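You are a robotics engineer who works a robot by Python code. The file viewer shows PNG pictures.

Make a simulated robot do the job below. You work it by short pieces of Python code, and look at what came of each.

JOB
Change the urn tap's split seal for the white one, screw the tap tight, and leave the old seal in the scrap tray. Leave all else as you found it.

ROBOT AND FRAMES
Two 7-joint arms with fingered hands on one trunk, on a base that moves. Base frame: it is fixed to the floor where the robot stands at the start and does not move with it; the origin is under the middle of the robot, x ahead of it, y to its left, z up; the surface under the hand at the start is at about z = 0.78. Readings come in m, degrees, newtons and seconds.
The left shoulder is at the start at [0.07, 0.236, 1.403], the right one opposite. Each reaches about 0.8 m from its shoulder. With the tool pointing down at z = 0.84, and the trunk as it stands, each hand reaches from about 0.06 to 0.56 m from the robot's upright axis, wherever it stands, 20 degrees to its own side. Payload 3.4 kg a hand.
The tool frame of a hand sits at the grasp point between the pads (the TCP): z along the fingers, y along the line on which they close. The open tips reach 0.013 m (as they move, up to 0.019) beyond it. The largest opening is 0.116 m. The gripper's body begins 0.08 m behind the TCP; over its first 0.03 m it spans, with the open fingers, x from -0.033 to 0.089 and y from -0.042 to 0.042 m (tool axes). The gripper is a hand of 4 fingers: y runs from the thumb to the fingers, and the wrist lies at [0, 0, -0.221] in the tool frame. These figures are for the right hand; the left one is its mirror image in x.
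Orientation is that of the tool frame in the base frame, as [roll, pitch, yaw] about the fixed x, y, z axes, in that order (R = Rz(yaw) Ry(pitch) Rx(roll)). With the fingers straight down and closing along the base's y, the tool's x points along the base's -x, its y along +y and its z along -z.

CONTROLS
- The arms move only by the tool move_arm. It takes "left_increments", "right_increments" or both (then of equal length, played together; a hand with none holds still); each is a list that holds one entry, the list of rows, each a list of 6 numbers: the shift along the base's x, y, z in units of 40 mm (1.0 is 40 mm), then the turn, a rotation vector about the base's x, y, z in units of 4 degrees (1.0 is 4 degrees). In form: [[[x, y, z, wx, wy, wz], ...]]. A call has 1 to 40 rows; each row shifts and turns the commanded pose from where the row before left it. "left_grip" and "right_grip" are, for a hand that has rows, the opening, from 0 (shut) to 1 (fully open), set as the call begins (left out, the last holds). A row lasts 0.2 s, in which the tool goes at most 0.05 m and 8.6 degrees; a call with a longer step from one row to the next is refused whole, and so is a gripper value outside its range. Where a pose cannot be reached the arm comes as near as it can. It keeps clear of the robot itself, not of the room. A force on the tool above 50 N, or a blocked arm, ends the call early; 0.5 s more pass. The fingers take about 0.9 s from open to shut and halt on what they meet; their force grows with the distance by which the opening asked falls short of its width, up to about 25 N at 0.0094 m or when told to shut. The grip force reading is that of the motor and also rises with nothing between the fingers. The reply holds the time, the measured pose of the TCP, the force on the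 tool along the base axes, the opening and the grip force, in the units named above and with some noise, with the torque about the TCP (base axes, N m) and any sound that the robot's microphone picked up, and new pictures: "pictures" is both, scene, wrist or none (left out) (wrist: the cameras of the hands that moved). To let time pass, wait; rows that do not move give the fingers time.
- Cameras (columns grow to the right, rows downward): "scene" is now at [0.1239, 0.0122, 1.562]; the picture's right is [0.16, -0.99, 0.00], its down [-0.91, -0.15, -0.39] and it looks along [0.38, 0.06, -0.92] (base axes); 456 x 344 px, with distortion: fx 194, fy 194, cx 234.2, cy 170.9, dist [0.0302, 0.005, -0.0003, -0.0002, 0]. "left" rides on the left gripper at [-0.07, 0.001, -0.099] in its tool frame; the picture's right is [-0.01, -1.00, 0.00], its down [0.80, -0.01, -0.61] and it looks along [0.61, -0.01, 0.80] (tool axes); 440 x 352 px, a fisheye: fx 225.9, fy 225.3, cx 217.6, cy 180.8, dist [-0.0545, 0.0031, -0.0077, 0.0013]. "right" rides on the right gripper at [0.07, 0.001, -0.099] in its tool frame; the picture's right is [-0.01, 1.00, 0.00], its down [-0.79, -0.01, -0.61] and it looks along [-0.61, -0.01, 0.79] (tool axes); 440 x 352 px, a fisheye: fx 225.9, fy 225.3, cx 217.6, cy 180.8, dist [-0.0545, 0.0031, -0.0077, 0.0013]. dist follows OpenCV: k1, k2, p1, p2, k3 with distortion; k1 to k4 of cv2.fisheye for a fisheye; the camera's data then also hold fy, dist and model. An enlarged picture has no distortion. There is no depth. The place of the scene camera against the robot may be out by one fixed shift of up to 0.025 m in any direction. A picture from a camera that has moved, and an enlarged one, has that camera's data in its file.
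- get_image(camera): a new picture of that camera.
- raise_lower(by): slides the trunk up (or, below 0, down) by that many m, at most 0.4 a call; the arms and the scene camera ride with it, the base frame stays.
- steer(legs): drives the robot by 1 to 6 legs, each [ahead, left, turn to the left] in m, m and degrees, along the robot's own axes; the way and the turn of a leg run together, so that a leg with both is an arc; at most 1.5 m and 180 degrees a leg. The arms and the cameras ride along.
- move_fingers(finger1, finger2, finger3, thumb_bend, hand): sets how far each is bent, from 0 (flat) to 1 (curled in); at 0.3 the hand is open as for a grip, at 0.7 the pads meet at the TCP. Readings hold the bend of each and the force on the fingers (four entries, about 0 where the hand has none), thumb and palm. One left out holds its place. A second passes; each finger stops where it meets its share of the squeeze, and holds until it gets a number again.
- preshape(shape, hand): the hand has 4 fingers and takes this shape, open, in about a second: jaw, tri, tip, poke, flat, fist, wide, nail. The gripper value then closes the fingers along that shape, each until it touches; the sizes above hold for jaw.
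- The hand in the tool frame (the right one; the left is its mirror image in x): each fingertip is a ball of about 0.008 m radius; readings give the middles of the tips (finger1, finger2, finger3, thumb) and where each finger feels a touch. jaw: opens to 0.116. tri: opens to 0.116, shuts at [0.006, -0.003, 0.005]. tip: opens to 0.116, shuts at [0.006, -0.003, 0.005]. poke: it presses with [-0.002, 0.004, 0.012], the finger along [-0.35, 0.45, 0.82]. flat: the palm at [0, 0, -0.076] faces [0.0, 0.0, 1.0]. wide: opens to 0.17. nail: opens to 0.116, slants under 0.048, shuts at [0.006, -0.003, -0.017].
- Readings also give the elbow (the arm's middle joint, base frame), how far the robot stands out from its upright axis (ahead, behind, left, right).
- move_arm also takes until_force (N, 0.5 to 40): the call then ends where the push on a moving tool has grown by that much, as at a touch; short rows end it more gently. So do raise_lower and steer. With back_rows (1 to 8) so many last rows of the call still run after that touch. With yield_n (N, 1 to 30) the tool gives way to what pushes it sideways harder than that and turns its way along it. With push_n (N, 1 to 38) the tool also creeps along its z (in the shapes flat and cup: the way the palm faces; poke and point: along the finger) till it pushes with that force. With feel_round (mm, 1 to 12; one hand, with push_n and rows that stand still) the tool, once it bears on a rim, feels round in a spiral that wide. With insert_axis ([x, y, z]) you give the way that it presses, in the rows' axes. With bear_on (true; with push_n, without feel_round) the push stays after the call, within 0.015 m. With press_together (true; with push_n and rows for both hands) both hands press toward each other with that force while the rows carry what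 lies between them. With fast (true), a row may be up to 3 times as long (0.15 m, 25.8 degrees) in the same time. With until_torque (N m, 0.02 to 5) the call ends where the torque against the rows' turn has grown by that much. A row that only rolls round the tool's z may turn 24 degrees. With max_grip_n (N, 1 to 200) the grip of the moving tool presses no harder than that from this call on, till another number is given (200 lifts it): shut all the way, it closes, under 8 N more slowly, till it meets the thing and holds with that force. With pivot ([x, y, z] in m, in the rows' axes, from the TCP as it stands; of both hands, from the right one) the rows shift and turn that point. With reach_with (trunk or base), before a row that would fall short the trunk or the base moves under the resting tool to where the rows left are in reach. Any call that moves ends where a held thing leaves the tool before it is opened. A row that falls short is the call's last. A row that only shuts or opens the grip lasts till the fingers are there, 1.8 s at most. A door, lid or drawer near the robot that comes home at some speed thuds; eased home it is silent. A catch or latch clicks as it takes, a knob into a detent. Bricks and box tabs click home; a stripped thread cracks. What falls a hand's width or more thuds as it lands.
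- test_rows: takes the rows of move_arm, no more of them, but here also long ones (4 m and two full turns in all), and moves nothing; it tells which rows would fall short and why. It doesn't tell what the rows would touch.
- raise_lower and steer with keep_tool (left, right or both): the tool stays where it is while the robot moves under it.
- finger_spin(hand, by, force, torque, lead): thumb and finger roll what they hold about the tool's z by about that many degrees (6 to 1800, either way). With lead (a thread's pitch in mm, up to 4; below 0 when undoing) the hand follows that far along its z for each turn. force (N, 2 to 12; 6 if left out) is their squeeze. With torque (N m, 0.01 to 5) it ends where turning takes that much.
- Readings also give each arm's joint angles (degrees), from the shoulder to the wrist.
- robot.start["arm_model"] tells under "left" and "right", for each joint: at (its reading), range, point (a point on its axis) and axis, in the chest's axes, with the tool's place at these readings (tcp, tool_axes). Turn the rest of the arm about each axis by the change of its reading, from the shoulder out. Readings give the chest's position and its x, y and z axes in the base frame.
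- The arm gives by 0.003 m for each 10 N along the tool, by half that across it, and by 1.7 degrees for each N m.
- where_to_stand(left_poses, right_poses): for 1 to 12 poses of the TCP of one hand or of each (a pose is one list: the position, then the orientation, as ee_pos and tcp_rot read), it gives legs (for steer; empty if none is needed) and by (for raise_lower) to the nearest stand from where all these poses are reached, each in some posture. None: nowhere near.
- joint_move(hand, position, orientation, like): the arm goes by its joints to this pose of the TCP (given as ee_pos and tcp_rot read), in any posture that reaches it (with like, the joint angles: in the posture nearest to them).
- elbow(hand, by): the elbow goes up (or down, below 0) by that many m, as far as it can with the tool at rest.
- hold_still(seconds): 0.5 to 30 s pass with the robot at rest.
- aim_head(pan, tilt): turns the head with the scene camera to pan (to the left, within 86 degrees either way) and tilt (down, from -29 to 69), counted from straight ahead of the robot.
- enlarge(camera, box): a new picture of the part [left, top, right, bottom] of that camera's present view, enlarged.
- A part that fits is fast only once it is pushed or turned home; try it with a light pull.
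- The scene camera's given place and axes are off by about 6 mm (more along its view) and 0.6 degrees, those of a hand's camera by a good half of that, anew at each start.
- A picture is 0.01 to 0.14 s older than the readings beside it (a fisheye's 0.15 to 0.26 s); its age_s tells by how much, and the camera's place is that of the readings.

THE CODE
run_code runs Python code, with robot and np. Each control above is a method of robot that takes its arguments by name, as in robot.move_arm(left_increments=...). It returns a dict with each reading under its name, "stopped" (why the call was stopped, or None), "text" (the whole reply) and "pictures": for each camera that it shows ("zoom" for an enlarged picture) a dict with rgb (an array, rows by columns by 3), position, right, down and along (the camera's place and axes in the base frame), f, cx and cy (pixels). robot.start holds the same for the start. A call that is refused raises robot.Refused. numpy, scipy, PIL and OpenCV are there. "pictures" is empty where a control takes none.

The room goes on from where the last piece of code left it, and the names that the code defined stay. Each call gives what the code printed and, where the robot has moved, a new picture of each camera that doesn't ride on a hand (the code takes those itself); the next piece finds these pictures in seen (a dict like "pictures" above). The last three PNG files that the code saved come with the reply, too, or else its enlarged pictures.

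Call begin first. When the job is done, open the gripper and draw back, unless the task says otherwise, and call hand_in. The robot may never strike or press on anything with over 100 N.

Request:
begin()

```text
The code runs in /workdir/runs/start0.
t: 0.0
left_ee_pos: [0.5071, 0.2563, 1.1907]
left_tcp_rot: [-180.0, -0.1, -180.0]
left_ft_force: [1.2, -0.6, 0.4]
left_moment: [0.0, -0.02, -0.02]
left_grip_width: 0.1159
left_grip_force: 0.1
left_shape: jaw
left_bend: [0.3, 0.3, 0.3, 0.3]
left_finger forces: [0.0, 0.0, 0.0, 0.0, 0.0, 0.0]
left_fingertips: [[-0.0197, 0.0665, 0.0047], [0.0197, 0.066, 0.005], [0.0187, -0.0658, 0.0052], [-0.0194, -0.0658, 0.0047]]
left_joint angles: [79.0, 51.7, -74.0, 94.8, -96.2, 97.7, -48.3]
left_elbow: [0.2594, 0.4314, 1.3739]
right_ee_pos: [0.4535, -0.1371, 1.1338]
right_tcp_rot: [180.0, 0.0, -180.0]
right_ft_force: [0.1, -0.1, 0.6]
right_moment: [0.02, -0.01, 0.01]
right_grip_width: 0.1158
right_grip_force: 0.1
right_shape: jaw
right_bend: [0.3, 0.3, 0.3, 0.3]
right_finger forces: [0.0, 0.1, 0.1, 0.1, 0.1, 0.1]
right_fingertips: [[0.0193, 0.0666, 0.0047], [-0.018, 0.0657, 0.0043], [-0.0183, -0.0667, 0.0047], [0.0185, -0.0659, 0.0051]]
right_joint angles: [46.2, 29.2, -45.6, 105.5, 55.6, -114.5, -36.4]
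right_elbow: [0.265, -0.3494, 1.2442]
trunk travel left (down, up): [-0.91, 0.03]
robot x, y, heading: [-0.0017, -0.0005, -0.0]
stands out: [0.602, 0.263, 0.506, 0.425]
chest position: [0.0042, -0.0001, 1.4033]
chest axes: [[1.0, 0.0, -0.003], [0.0, 1.0, -0.0005], [0.003, 0.0005, 1.0]]
head pan, tilt: [9.4, 67.0]
at 0 s; pictures: scene
```

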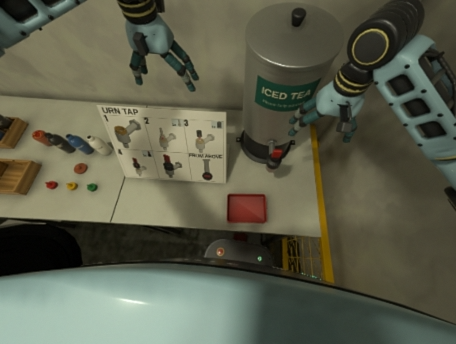

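```python
from PIL import Image
import json
def save(p,name,scale=1):
    im=Image.fromarray(p['rgb'].astype(np.uint8))
    if scale!=1: im=im.resize((int(im.width*scale),int(im.height*scale)),Image.LANCZOS)
    im.save(name)
print(robot.start.keys())
print(robot.start['arm_model'])
r=robot.enlarge(camera='scene',box=[90,95,235,195]); save(r['pictures']['zoom'],'a.png'); print(r['text'])
r=robot.enlarge(camera='scene',box=[0,110,130,210]); save(r['pictures']['zoom'],'b.png')
r=robot.enlarge(camera='scene',box=[215,120,335,230]); save(r['pictures']['zoom'],'c.png')
print({k:v for k,v in r['pictures']['zoom'].items() if k!='rgb'})
```

```text
dict_keys(['stopped', 'text', 't', 'left_ee_pos', 'left_tcp_rot', 'left_ft_force', 'left_moment', 'left_grip_width', 'left_grip_force', 'left_shape', 'left_bend', 'left_finger forces', 'left_fingertips', 'left_joint angles', 'left_elbow', 'right_ee_pos', 'right_tcp_rot', 'right_ft_force', 'right_moment', 'right_grip_width', 'right_grip_force', 'right_shape', 'right_bend', 'right_finger forces', 'right_fingertips', 'right_joint angles', 'right_elbow', 'trunk travel left (down, up)', 'robot x, y, heading', 'stands out', 'chest position', 'chest axes', 'head pan, tilt', 'pictures', 'arm_model'])
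{'left': {'at': [79.05, 51.73, -74.03, 94.76, -96.24, 97.74, -48.33], 'range': [[-66.0, 170.0], [-23.0, 147.0], [-147.0, 147.0], [2.0, 144.0], [-164.0, 164.0], [-115.0, 115.0], [-172.0, 172.0]], 'point': [[0.0658, 0.1685, 0.0004], [0.0658, 0.2354, 0.0004], [0.1158, 0.2999, -0.0091], [0.255, 0.4331, -0.0275], [0.3461, 0.3902, -0.0171], [0.4988, 0.2543, 0.0114], [0.499, 0.2543, -0.0436]], 'axis': [[0.0, -1.0, -0.0005], [0.1871, -0.0005, 0.9823], [-0.6084, -0.7852, 0.1155], [0.0323, -0.1699, -0.9849], [-0.7398, 0.6585, -0.1379], [0.6645, 0.7472, 0.0033], [-0.0046, -0.0003, 1.0]], 'slides': [False, False, False, False, False, False, False], 'tcp': [0.4998, 0.2543, -0.2101], 'tool_axes': [[-1.0, -0.0003, -0.0046], [-0.0003, 1.0, 0.0003], [0.0046, 0.0003, -1.0]]}, 'right': {'at': [46.17, 29.15, -45.65, 105.51, 55.62, -114.48, -36.43], 'range': [[-66.0, 170.0], [-23.0, 147.0], [-147.0, 147.0], [2.0, 144.0], [-164.0, 164.0], [-115.0, 115.0], [-172.0, 172.0]], 'point': [[0.0658, -0.1699, 0.0002], [0.0658, -0.2368, 0.0002], [0.1177, -0.2767, -0.0493], [0.2597, -0.352, -0.1572], [0.3351, -0.2896, -0.1313], [0.4463, -0.1386, -0.0452], [0.4466, -0.1385, -0.1002]], 'axis': [[0.0, -1.0, -0.0005], [-0.6904, 0.0003, -0.7235], [0.6318, -0.4869, -0.6031], [0.2473, -0.6109, 0.7521], [0.5389, 0.7318, 0.4172], [0.8043, -0.5943, 0.0036], [0.0048, 0.0004, -1.0]], 'slides': [False, False, False, False, False, False, False], 'tcp': [0.4474, -0.1385, -0.2666], 'tool_axes': [[-1.0, 0.0005, -0.0048], [0.0005, 1.0, 0.0004], [0.0048, 0.0004, -1.0]]}}
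3.20 times; it has an f, cx and cy of its own
{'position': array([0.1239, 0.0122, 1.562 ]), 'right': array([ 0.1628, -0.9867,  0.    ]), 'down': array([-0.9093, -0.15  , -0.3881]), 'along': array([ 0.3829,  0.0632, -0.9216]), 'f': 613.2, 'cx': 100.2, 'cy': 160.4, 'age_s': 0.022}
at 0 s; pictures: a.png, b.png, c.png
```

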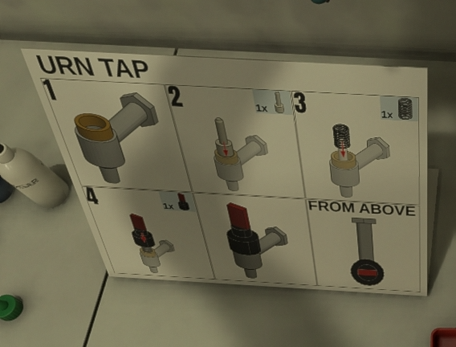

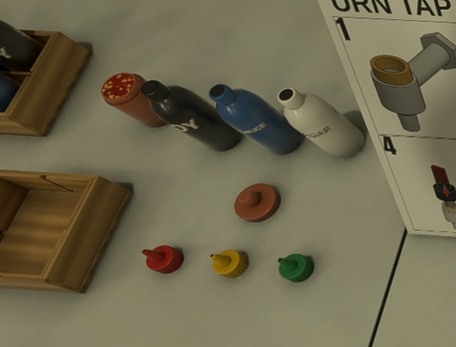

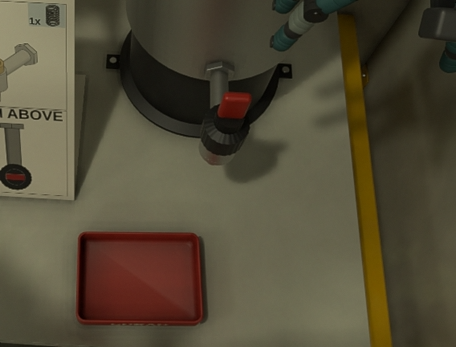

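```python
r=robot.enlarge(camera='scene',box=[100,108,180,168]); save(r['pictures']['zoom'],'a.png',2)
r=robot.get_image(camera='left'); save(r['pictures']['left'],'b.png',2); print({k:v for k,v in r['pictures']['left'].items() if k!='rgb'})
r=robot.get_image(camera='right'); save(r['pictures']['right'],'c.png',2)
```

```text
{'position': array([0.5787, 0.2571, 1.2885]), 'right': array([ 8.4e-03, -1.0e+00,  9.0e-04]), 'down': array([-0.7944, -0.0061,  0.6074]), 'along': array([-0.6074, -0.0058, -0.7944]), 'f': 225.9, 'cx': 217.6, 'cy': 180.8, 'fy': 225.3, 'dist': array([-0.0545,  0.0031, -0.0077,  0.0013]), 'model': 'fisheye', 'age_s': 0.201}
at 0 s; pictures: a.png, b.png, c.png
```

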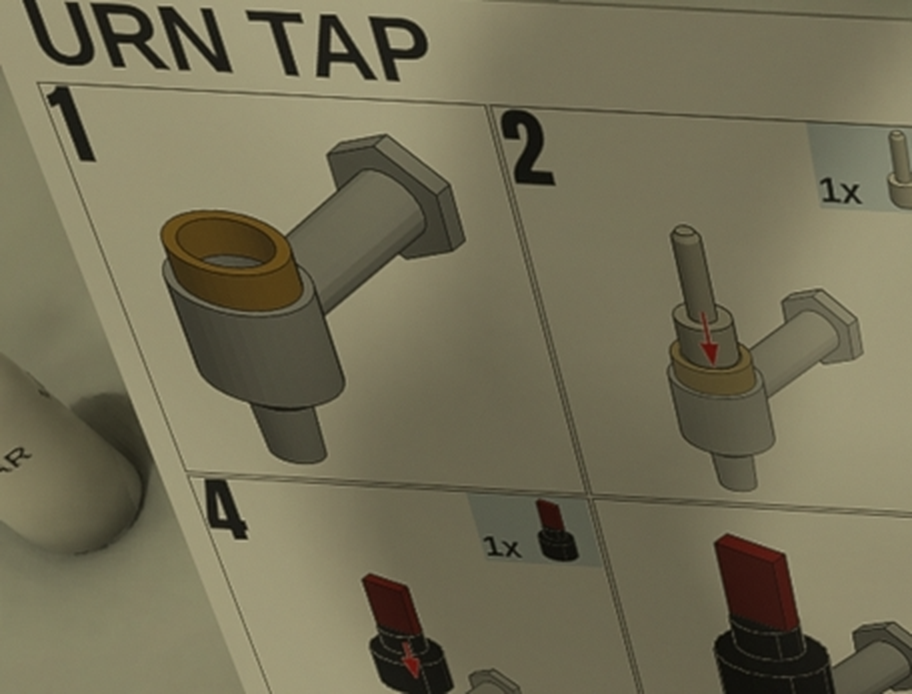

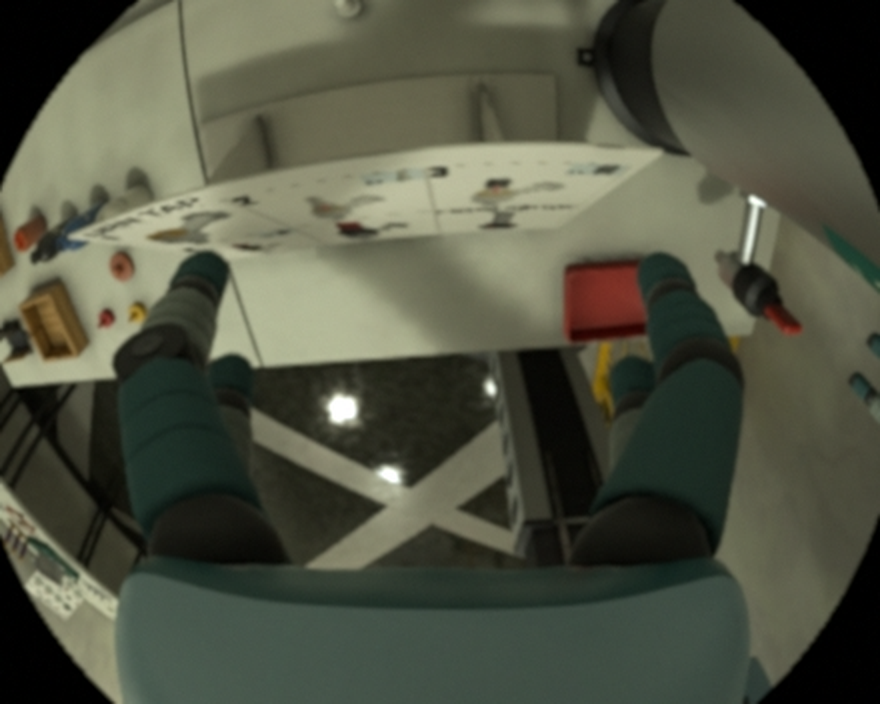

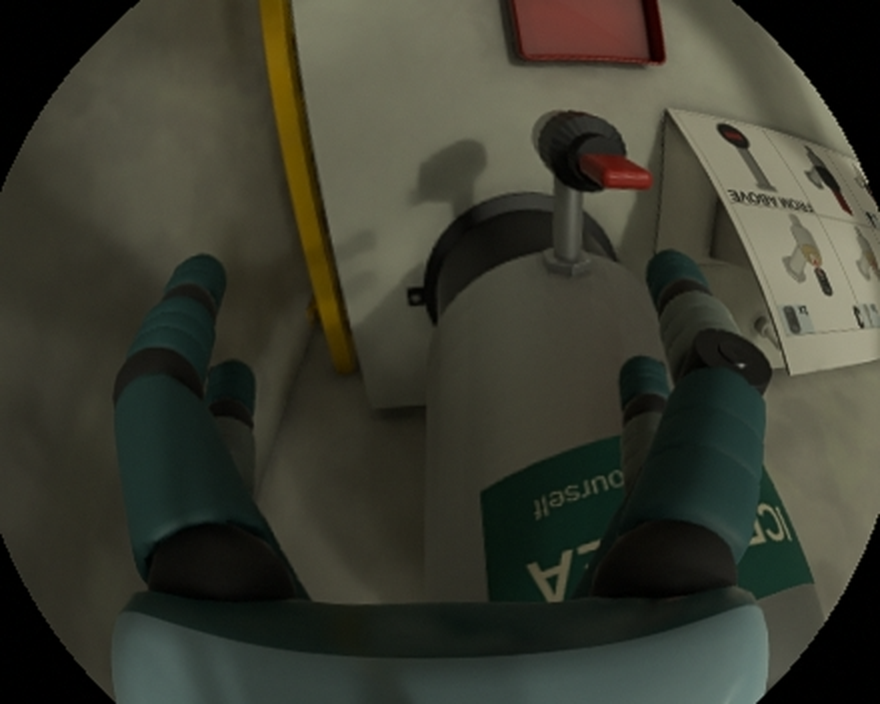

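```python
import cv2
from scipy.spatial.transform import Rotation as Rot
np.set_printoptions(precision=4,suppress=True)
def ray(p,u,v):
    f=p['f']; fy=p.get('fy',f)
    K=np.array([[f,0,p['cx']],[0,fy,p['cy']],[0,0,1.]])
    pt=np.array([[[u,v]]],float)
    if p.get('model')=='fisheye':
        x,y=(u-p['cx'])/f,(v-p['cy'])/fy
        td=np.hypot(x,y); k=p['dist']; th=td
        for _ in range(30):
            g=th*(1+k[0]*th**2+k[1]*th**4+k[2]*th**6+k[3]*th**8)-td
            dg=1+3*k[0]*th**2+5*k[1]*th**4+7*k[2]*th**6+9*k[3]*th**8
            th-=g/dg
        s=np.sin(th)/max(td,1e-9)
        d=np.array([x*s,y*s,np.cos(th)])
    elif 'dist' in p and p['dist'] is not None:
        q=cv2.undistortPoints(pt,K,np.array(p['dist'],float))[0,0]; d=np.array([q[0],q[1],1])
    else:
        d=np.array([(u-p['cx'])/f,(v-p['cy'])/fy,1])
    w=d[0]*np.array(p['right'])+d[1]*np.array(p['down'])+d[2]*np.array(p['along'])
    return np.array(p['position']),w/np.linalg.norm(w)
def proj(p,X):
    X=np.array(X,float)-p['position']
    c=np.array([X@p['right'],X@p['down'],X@p['along']])
    f=p['f']; fy=p.get('fy',f)
    if p.get('model')=='fisheye':
        r=np.hypot(c[0],c[1]); th=np.arctan2(r,c[2]); k=p['dist']
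        td=th*(1+k[0]*th**2+k[1]*th**4+k[2]*th**6+k[3]*th**8)
        return np.array([p['cx']+f*td*c[0]/max(r,1e-9),p['cy']+fy*td*c[1]/max(r,1e-9)])
    x,y=c[0]/c[2],c[1]/c[2]
    if 'dist' in p and p['dist'] is not None:
        k1,k2,p1,p2,k3=p['dist']; r2=x*x+y*y; s=1+k1*r2+k2*r2*r2+k3*r2**3
        x,y=x*s+2*p1*x*y+p2*(r2+2*x*x),y*s+p1*(r2+2*y*y)+2*p2*x*y
    return np.array([p['cx']+f*x,p['cy']+fy*y])
def onz(p,u,v,z):
    o,d=ray(p,u,v); return o+d*(z-o[2])/d[2]
def tri(rays):
    A=np.zeros((3,3));b=np.zeros(3)
    for o,d in rays:
        M=np.eye(3)-np.outer(d,d);A+=M;b+=M@o
    X=np.linalg.solve(A,b)
    return X,[float(np.linalg.norm(np.cross(X-o,d))) for o,d in rays]
S0=robot.start['pictures']['scene']
L0=robot.get_image(camera='left')['pictures']['left']
R0=robot.get_image(camera='right')['pictures']['right']
print('handle top',tri([ray(S0,277,150),ray(L0,396,164),ray(R0,316,89)]))
print('bonnet',tri([ray(S0,274.5,161),ray(L0,378,145),ray(R0,292,76)]))
print('nut',tri([ray(S0,273,141),ray(L0,378,100),ray(R0,284,132)]))
print('seal',tri([ray(L0,174,3),ray(R0,381,163)]))
for uv in [(228,194),(265,195),(267,222),(227,221),(320,237),(0,217),(123,176),(226,183)]: print(uv,onz(S0,*uv,0.78))
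print('tray corner',tri([ray(S0,228,194),ray(L0,283,133),ray(R0,332,32)]))
print('card TR',tri([ray(S0,226,111),ray(L0,331,75),ray(R0,395,187)]))
print('card TL',tri([ray(S0,96,106),ray(L0,39,118)]))
print('card BR',tri([ray(S0,226,183),ray(L0,280,113),ray(R0,334,55)]))
r=robot.enlarge(camera='scene',box=[160,108,240,188]); save(r['pictures']['zoom'],'a.png',2)
r=robot.enlarge(camera='scene',box=[245,130,305,180]); save(r['pictures']['zoom'],'b.png',2)
r=robot.enlarge(camera='right',box=[240,40,340,150]); save(r['pictures']['zoom'],'c.png',2)
```

```text
handle top (array([ 0.4261, -0.0582,  1.0457]), [0.010388085715062228, 0.005941028043417472, 0.008905132812015916])
bonnet (array([ 0.4257, -0.0613,  0.977 ]), [0.01341873888103699, 0.005821466499190577, 0.010548628325225224])
nut (array([ 0.5132, -0.0526,  0.9519]), [0.013642262584848215, 0.007146503573662665, 0.008218856722420353])
seal (array([0.6682, 0.3519, 0.7789]), [0.0020611630689752296, 0.002061163068975015])
(228, 194) [0.3416 0.0743 0.78  ]
(265, 195) [ 0.3625 -0.078   0.78  ]
(267, 222) [ 0.2549 -0.0967  0.78  ]
(227, 221) [0.233  0.0589 0.78  ]
(320, 237) [ 0.2333 -0.2997  0.78  ]
(0, 217) [0.1162 0.9125 0.78  ]
(123, 176) [0.3478 0.5317 0.78  ]
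(226, 183) [0.3879 0.0912 0.78  ]
tray corner (array([0.3426, 0.0864, 0.7886]), [0.013058846502744225, 0.006728275521706526, 0.010816110342460362])
card TR (array([0.5463, 0.1178, 1.0419]), [0.008213322031088805, 0.004893377885500326, 0.006508410384534313])
card TL (array([0.5029, 0.5453, 1.0283]), [0.003625782466434727, 0.003625782466434526])
card BR (array([0.3936, 0.1011, 0.7792]), [0.010872785720123408, 0.005396914753372174, 0.009522335202514201])
at 0 s; pictures: a.png, b.png, c.png
```

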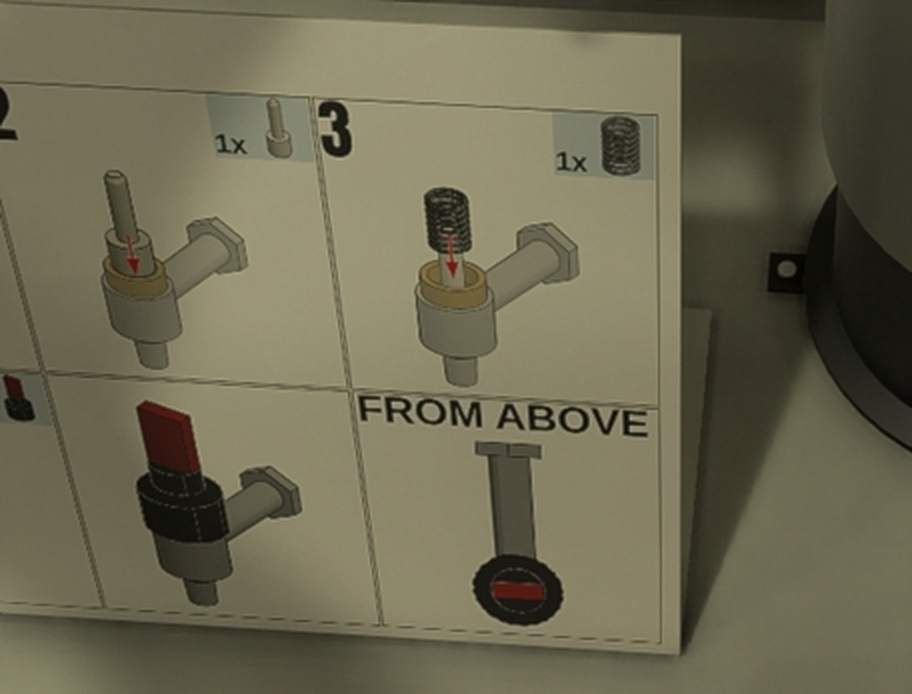

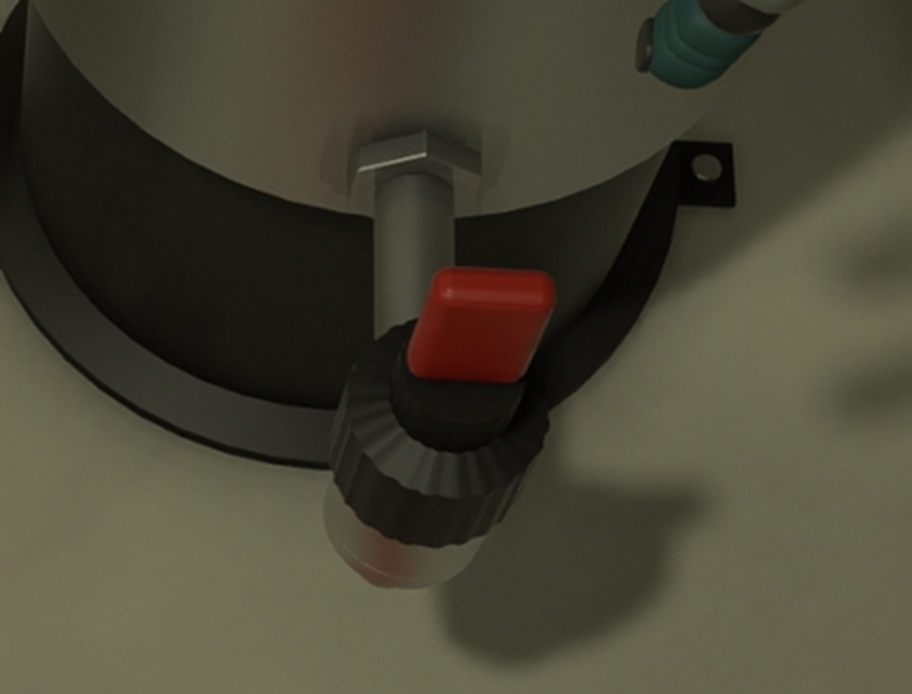

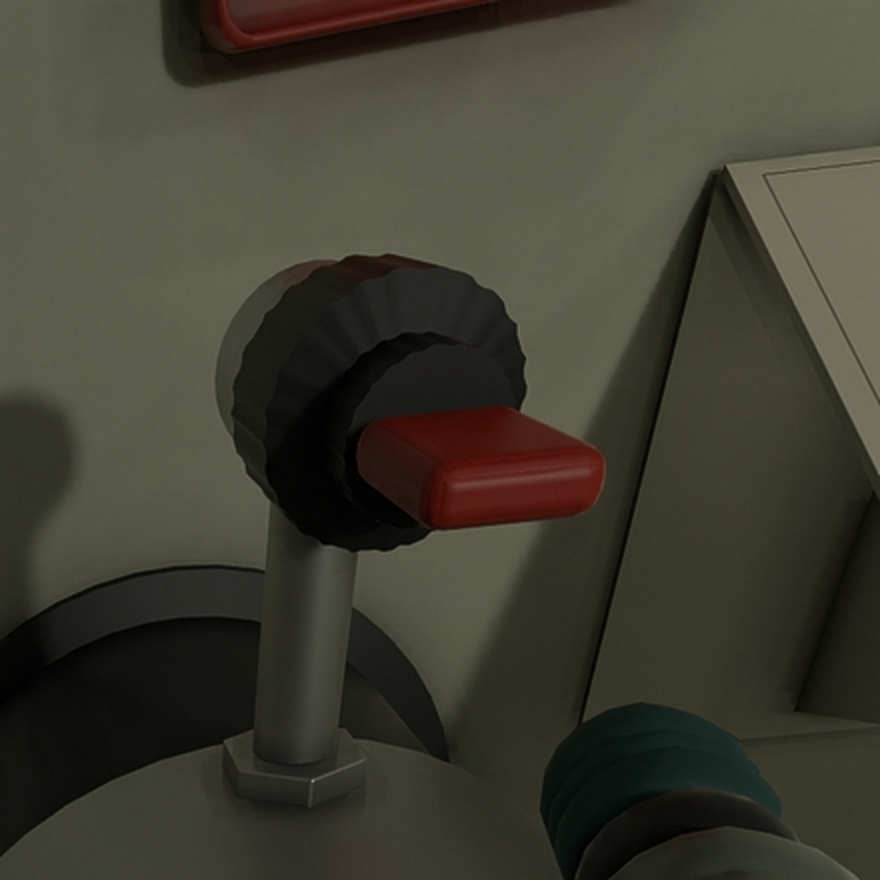

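```python
ST={'r':robot.start}
def upd(r):
    if 'left_ee_pos' in r: ST['r']=r
    return r
def pos(h): return np.array(ST['r'][h+'_ee_pos'],float)
def rot(h): return Rot.from_euler('xyz',ST['r'][h+'_tcp_rot'],degrees=True)
def brief(r,h):
    print(h,'t',r['t'],'pos',np.array(r[h+'_ee_pos']),'rot',r[h+'_tcp_rot'],'F',r[h+'_ft_force'],'M',r[h+'_moment'],'w',r[h+'_grip_width'],'gf',r[h+'_grip_force'],'stop',r['stopped'])
def rows_to(h,p=None,R=None,step=0.03,astep=6,n=None):
    dp=np.zeros(3) if p is None else np.array(p,float)-pos(h)
    rv=np.zeros(3) if R is None else np.degrees((R*rot(h).inv()).as_rotvec())
    if n is None: n=int(max(1,np.ceil(np.linalg.norm(dp)/step),np.ceil(np.linalg.norm(rv)/astep)))
    return [list(map(float,np.r_[dp/n/0.04,rv/n/4]))]*n
def mv(h,rows,grip=None,quiet=False,**kw):
    a={h+'_increments':[rows]}
    if grip is not None: a[h+'_grip']=float(grip)
    r=upd(robot.move_arm(**a,**kw))
    if not quiet: brief(r,h)
    return r
def goto(h,p=None,R=None,step=0.03,astep=6,grip=None,quiet=False,**kw):
    rows=rows_to(h,p,R,step,astep)
    while len(rows)>40:
        r=mv(h,rows[:40],grip,True,**kw); rows=rows[40:]
        if r['stopped']: brief(r,h); return r
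    return mv(h,rows,grip,quiet,**kw)
def test(h,p=None,R=None):
    r=robot.test_rows(**{h+'_increments':[rows_to(h,p,R)]}); print(r['text']); return r
def Rdown(yaw=0): return Rot.from_euler('z',yaw,degrees=True)*Rot.from_euler('xyz',[180,0,180],degrees=True)
def Ry(a): return Rot.from_euler('y',a,degrees=True)
def Rx(a): return Rot.from_euler('x',a,degrees=True)
def Rz(a): return Rot.from_euler('z',a,degrees=True)
def img(c,name=None,scale=2):
    p=robot.get_image(camera=c)['pictures'][c]
    if name: save(p,name,scale)
    return p
def zoom(c,box,name=None,scale=2):
    p=robot.enlarge(camera=c,box=[int(round(b)) for b in box])['pictures']['zoom']
    if name: save(p,name,scale)
    return p
def zoomat(c,X,half=40,name=None,scale=2):
    p=img(c); u,v=proj(p,X); H,W=p['rgb'].shape[:2]
    u=min(max(u,half),W-half); v=min(max(v,half),H-half)
    return zoom(c,[u-half,v-half,u+half,v+half],name,scale)
R=Ry(-30)*Rdown()
test('left',[0.53,0.2563,1.21],R)
r=goto('left',[0.53,0.2563,1.21],R)
L1=img('left','a.png')
Z=zoomat('left',[0.668,0.352,0.78],40,'b.png')
```

```text
every row is in reach
left fingertips at the last pose, as now bent (base frame): [[0.547, 0.321, 1.215], [0.514, 0.321, 1.196], [0.514, 0.189, 1.196], [0.547, 0.189, 1.215]]
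left t 2.4 pos [0.5302 0.2547 1.2089] rot [-179.9, 30.0, 179.8] F [-0.3, 0.8, -0.1] M [0.01, -0.01, 0.0] w 0.1159 gf 0.0 stop None
at 2 s; pictures: scene, a.png, b.png
```

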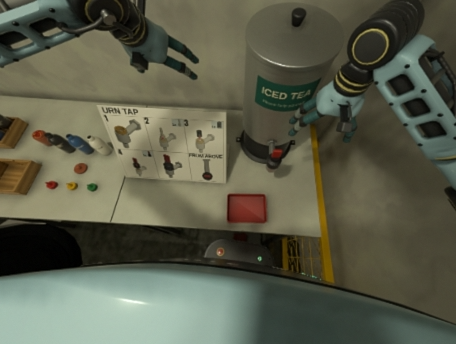

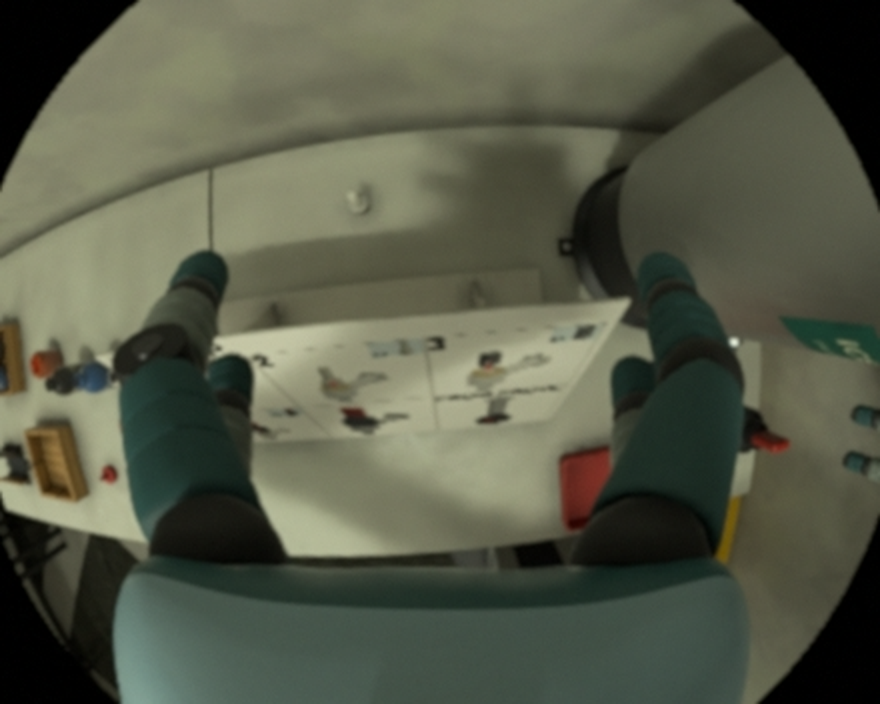

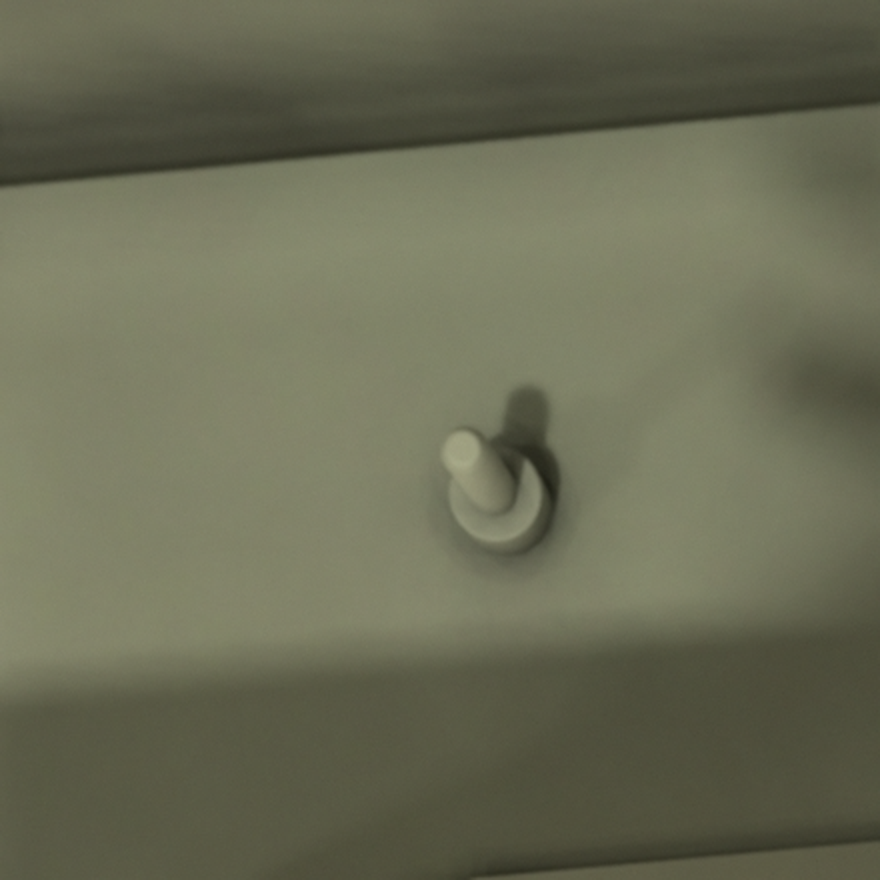

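```python
r=robot.aim_head(pan=0,tilt=35); upd(r); save(r['pictures']['scene'],'a.png',2); S1=r['pictures']['scene']
r=robot.aim_head(pan=60,tilt=45); upd(r); save(r['pictures']['scene'],'b.png',2)
r=robot.aim_head(pan=-60,tilt=45); upd(r); save(r['pictures']['scene'],'c.png',2)
r=robot.aim_head(pan=0,tilt=62); upd(r)
print(r['text'])
```

```text
t: 9.6
left_ee_pos: [0.5288, 0.2559, 1.2085]
left_tcp_rot: [-179.9, 30.0, 179.8]
left_ft_force: [-0.4, 0.8, -0.3]
left_moment: [0.03, 0.0, -0.01]
left_grip_width: 0.1159
left_grip_force: 0.1
left_shape: jaw
left_bend: [0.3, 0.3, 0.3, 0.3]
left_finger forces: [0.1, 0.0, 0.0, 0.1, 0.0, 0.0]
left_fingertips: [[-0.0197, 0.0665, 0.0047], [0.0197, 0.066, 0.005], [0.0187, -0.0658, 0.0052], [-0.0194, -0.0658, 0.0047]]
left_joint angles: [74.4, 65.9, -72.7, 118.5, -117.8, 76.7, -37.2]
left_elbow: [0.2034, 0.4726, 1.376]
right_ee_pos: [0.4535, -0.1375, 1.1337]
right_tcp_rot: [-179.9, 0.0, -180.0]
right_ft_force: [-0.3, -0.4, 0.1]
right_moment: [0.0, 0.02, 0.01]
right_grip_width: 0.1158
right_grip_force: 0.0
right_shape: jaw
right_bend: [0.3, 0.3, 0.3, 0.3]
right_finger forces: [0.0, 0.0, 0.1, 0.1, 0.0, 0.1]
right_fingertips: [[0.0193, 0.0666, 0.0047], [-0.018, 0.0657, 0.0043], [-0.0183, -0.0667, 0.0047], [0.0185, -0.0659, 0.0051]]
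right_joint angles: [46.2, 29.2, -45.6, 105.4, 55.7, -114.5, -36.5]
right_elbow: [0.265, -0.3494, 1.2442]
trunk travel left (down, up): [-0.91, 0.03]
robot x, y, heading: [-0.0017, -0.0005, -0.0]
stands out: [0.56, 0.263, 0.544, 0.425]
chest position: [0.0038, 0.0, 1.4033]
chest axes: [[1.0, 0.0, -0.0027], [0.0, 1.0, -0.0006], [0.0027, 0.0006, 1.0]]
head pan, tilt: [0.1, 62.1]
at 10 s; pictures: scene, a.png, b.png, c.png
```

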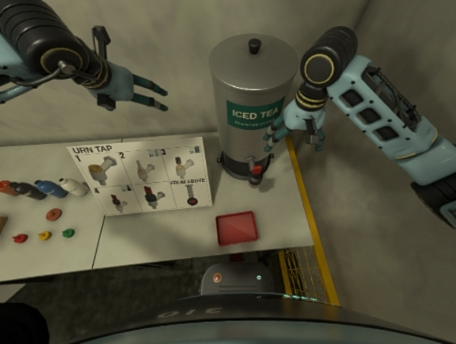

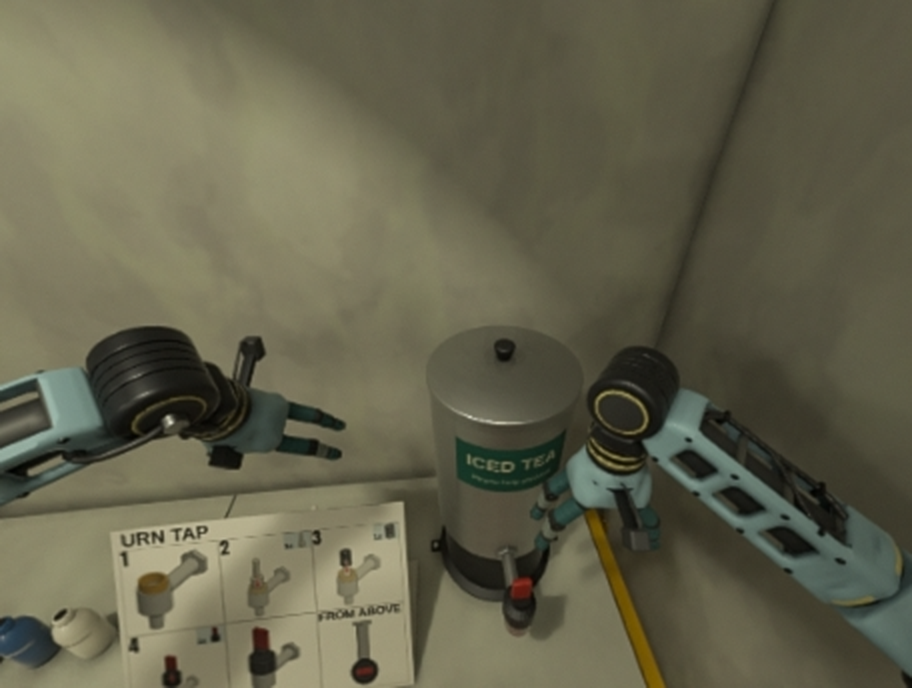

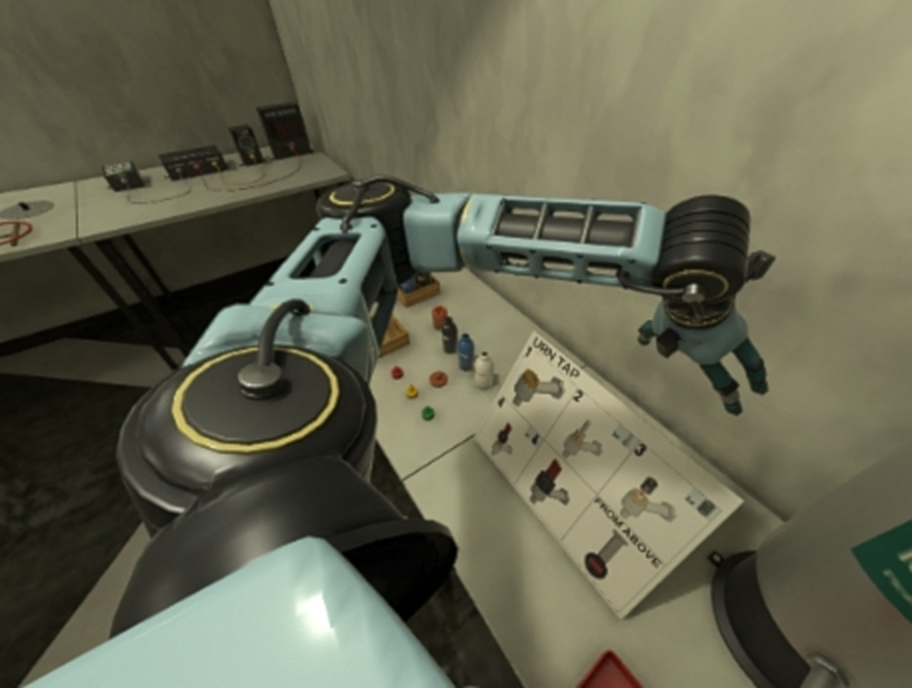

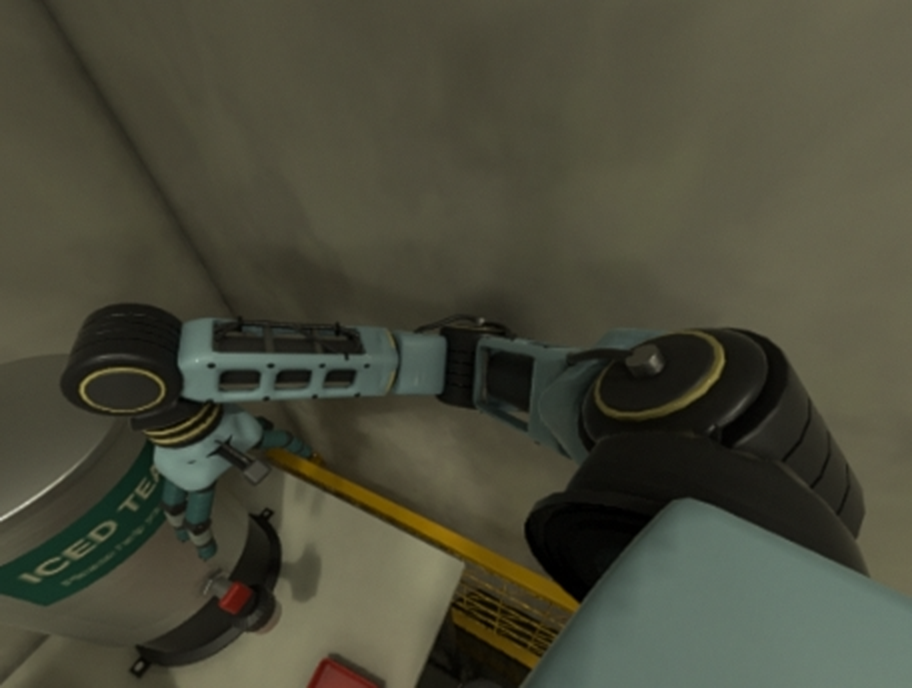

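```python
r=goto('left',[0.47,0.30,1.17],Ry(25)*Rdown())
L2=img('left','a.png')
S2=img('scene')
Z=zoom('scene',[170,200,330,320],'b.png')
w=robot.where_to_stand(left_poses=[[0.665,0.35,0.83,180,0,180],[0.665,0.35,1.12,180,0,180]]); print(w['text'])
```

```text
left t 12.1 pos [0.4675 0.2982 1.172 ] rot [-179.9, -25.0, 180.0] F [-0.5, -0.4, 0.7] M [0.01, 0.01, 0.0] w 0.1159 gf 0.1 stop None
legs: [[0.225, 0.075, 0.0]]
by: -0.1
at 12 s; pictures: scene, a.png, b.png
```

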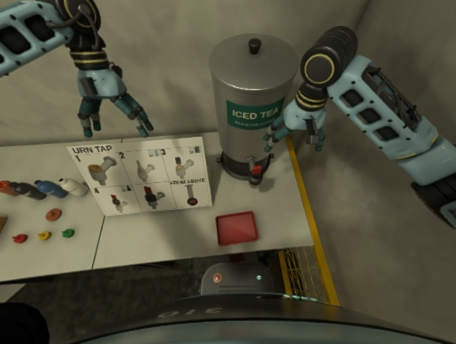

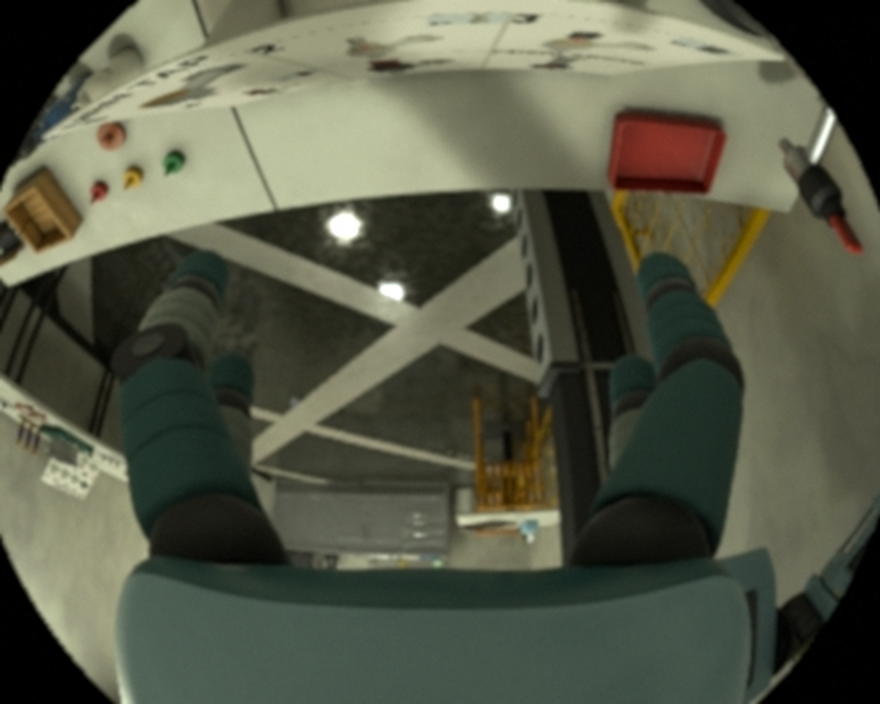

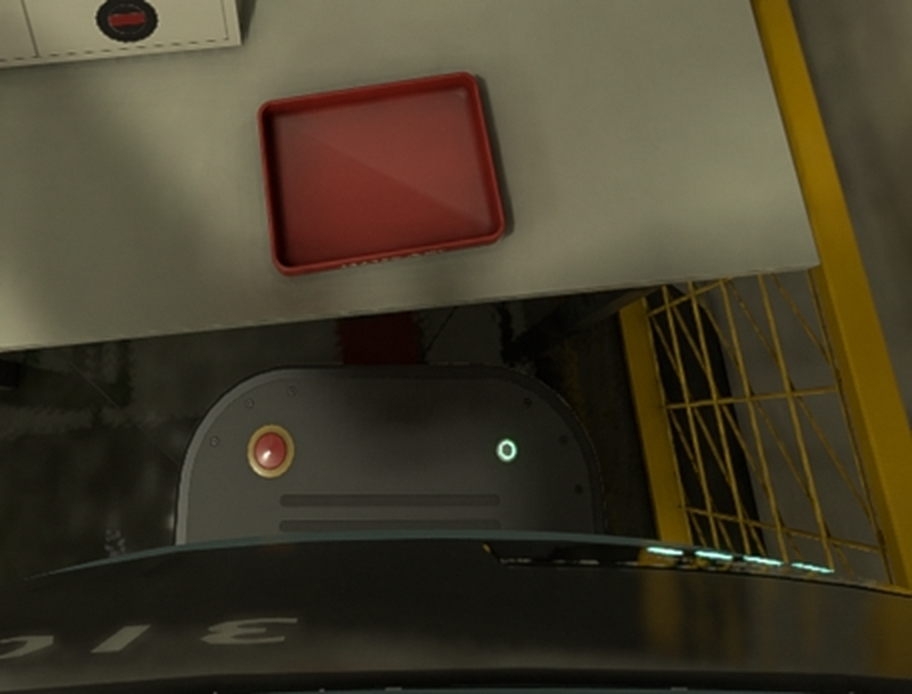

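```python
print('col corner',tri([ray(L2,276,184),ray(L0,263,262)]))
for uv in [(137,104),(256,96),(394,105)]: print('edge',onz(L2,*uv,0.78))
print('edge L0',onz(L0,130,184,0.78),onz(L0,376,167,0.78))
print('seam front',tri([ray(L2,137,104.5),ray(L0,130,183.5)]))
print('card TR',tri([ray(L1,314.5,148.5),ray(L0,331,75),ray(R0,395,187)]))
print('card TL',tri([ray(L1,48,178),ray(L0,39,118)]))
print('back edge',onz(L1,105,85,0.78),onz(L1,250,63,0.78))
print('seal',onz(L1,180,101,0.78), 'card foot',onz(L1,269,135,0.78))
Z=zoom('left',[230,70,370,250],'a.png')
```

```text
col corner (array([0.0015, 0.1208, 0.9387]), [0.005781634004733746, 0.0057816340047338495])
edge [0.1686 0.5232 0.78  ]
edge [0.19   0.1984 0.78  ]
edge [ 0.2468 -0.2706  0.78  ]
edge L0 [0.1755 0.5201 0.78  ] [ 0.2527 -0.2799  0.78  ]
seam front (array([0.2296, 0.4874, 0.848 ]), [0.0025230632658413236, 0.0025230632658412963])
card TR (array([0.5475, 0.1235, 1.0421]), [0.0027628298418867336, 0.0015455449690533647, 0.004293555068388577])
card TL (array([0.5055, 0.543 , 1.0313]), [0.004753326373104281, 0.004753326373104221])
back edge [0.7398 0.5684 0.78  ] [0.7796 0.1708 0.78  ]
seal [0.6716 0.348  0.78  ] card foot [0.5863 0.1263 0.78  ]
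at 12 s; pictures: a.png
```

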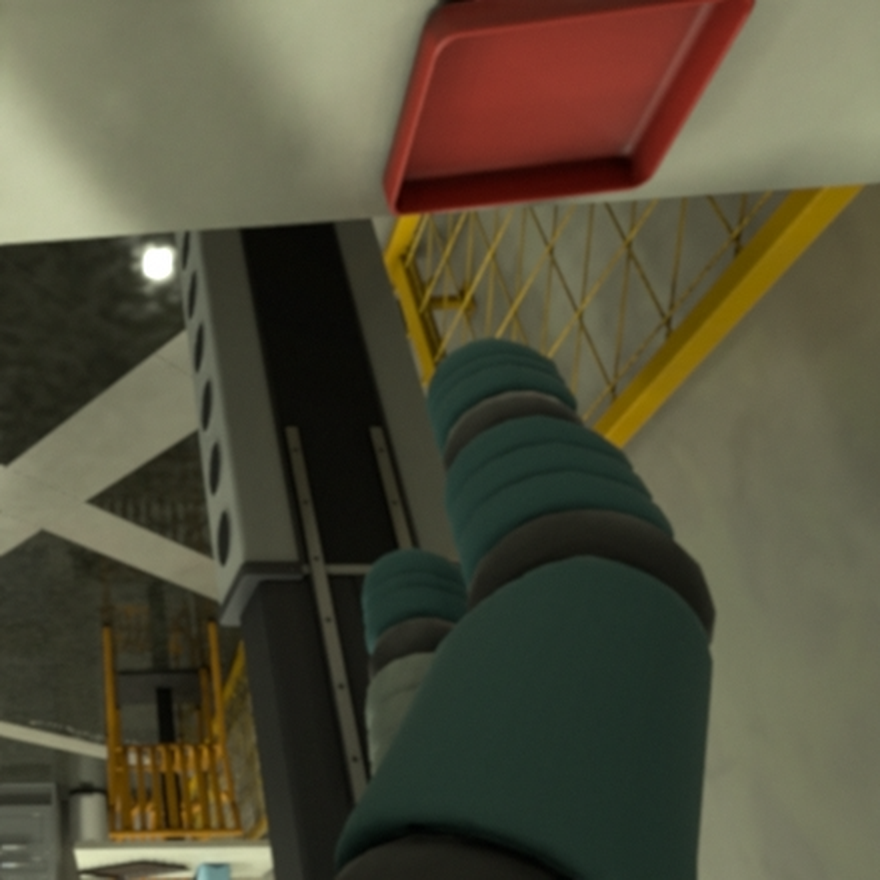

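```python
n=np.array([0.995,0.0996,0]); 
for gap in (0,0.05):
  for uv in [(386,2),(356,90),(329,172)]:
    o,d=ray(S1,*uv); t=((np.array([0.7796,0.1708,0])-o)@n+gap)/(d@n); print(gap,o+d*t)
print('knob',tri([ray(S1,252.5,174),ray(S2,254.5,45),ray(S0,298,15)]))
for uv in [(417/2,295/2)]: print('bolt R',onz(R0,*uv,0.785))
print('bolt L',onz(L1,283,123,0.785),onz(L0,293,28.5,0.785))
print('fence',tri([ray(R0,172,183),ray(S2,289,139)]))
```

```text
0 [ 0.8351 -0.3838  1.6689]
0 [ 0.8357 -0.3899  1.4623]
0 [ 0.8365 -0.3973  1.1386]
0.05 [ 0.8884 -0.4146  1.6732]
0.05 [ 0.8891 -0.4211  1.4501]
0.05 [ 0.8899 -0.4291  1.1006]
knob (array([ 0.5738, -0.0434,  1.319 ]), [0.0029729487494367475, 0.00132146948337005, 0.0024307378250658434])
bolt R [ 0.63   -0.1589  0.785 ]
bolt L [0.6183 0.0905 0.785 ] [0.6169 0.0915 0.785 ]
fence (array([ 0.5741, -0.2017,  0.9863]), [0.0007298650257308428, 0.0007298650257307188])
at 12 s; pictures: none, as the robot has not moved
```

```python
r=upd(robot.steer(legs=[[-0.06,0,0],[0,0.12,0]])); print(r['text'])
S3=r['pictures']['scene']; save(S3,'a.png',2); save(S2,'b.png',2)
R1=img('right','c.png')
```

```text
t: 14.9
left_ee_pos: [0.4093, 0.4148, 1.1719]
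left_tcp_rot: [180.0, -24.9, 179.9]
left_ft_force: [-0.1, 0.2, 0.4]
left_moment: [0.0, -0.02, 0.0]
left_grip_width: 0.1159
left_grip_force: 0.1
left_shape: jaw
left_bend: [0.3, 0.3, 0.3, 0.3]
left_finger forces: [0.0, 0.1, 0.1, 0.0, 0.0, 0.0]
left_fingertips: [[-0.0197, 0.0665, 0.0047], [0.0197, 0.066, 0.005], [0.0187, -0.0658, 0.0052], [-0.0194, -0.0658, 0.0047]]
left_joint angles: [83.8, 46.9, -85.6, 75.3, -81.9, 110.5, -59.6]
left_elbow: [0.2178, 0.5337, 1.3817]
right_ee_pos: [0.3928, -0.0203, 1.135]
right_tcp_rot: [-180.0, -0.1, 179.7]
right_ft_force: [1.3, -0.1, 1.1]
right_moment: [0.0, -0.03, -0.01]
right_grip_width: 0.1158
right_grip_force: 0.0
right_shape: jaw
right_bend: [0.3, 0.3, 0.3, 0.3]
right_finger forces: [0.1, 0.1, 0.0, 0.1, 0.0, 0.1]
right_fingertips: [[0.0193, 0.0666, 0.0047], [-0.018, 0.0657, 0.0043], [-0.0183, -0.0667, 0.0047], [0.0185, -0.0659, 0.0051]]
right_joint angles: [46.2, 29.1, -45.6, 105.6, 55.7, -114.6, -36.4]
right_elbow: [0.2029, -0.2324, 1.2448]
trunk travel left (down, up): [-0.91, 0.03]
robot x, y, heading: [-0.0573, 0.121, -0.2]
stands out: [0.62, 0.263, 0.481, 0.425]
chest position: [-0.0556, 0.1178, 1.4024]
chest axes: [[1.0, -0.0031, -0.0027], [0.0031, 1.0, -0.0001], [0.0027, 0.0001, 1.0]]
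head pan, tilt: [0.1, 62.1]
at 15 s; pictures: scene, a.png, b.png, c.png
```

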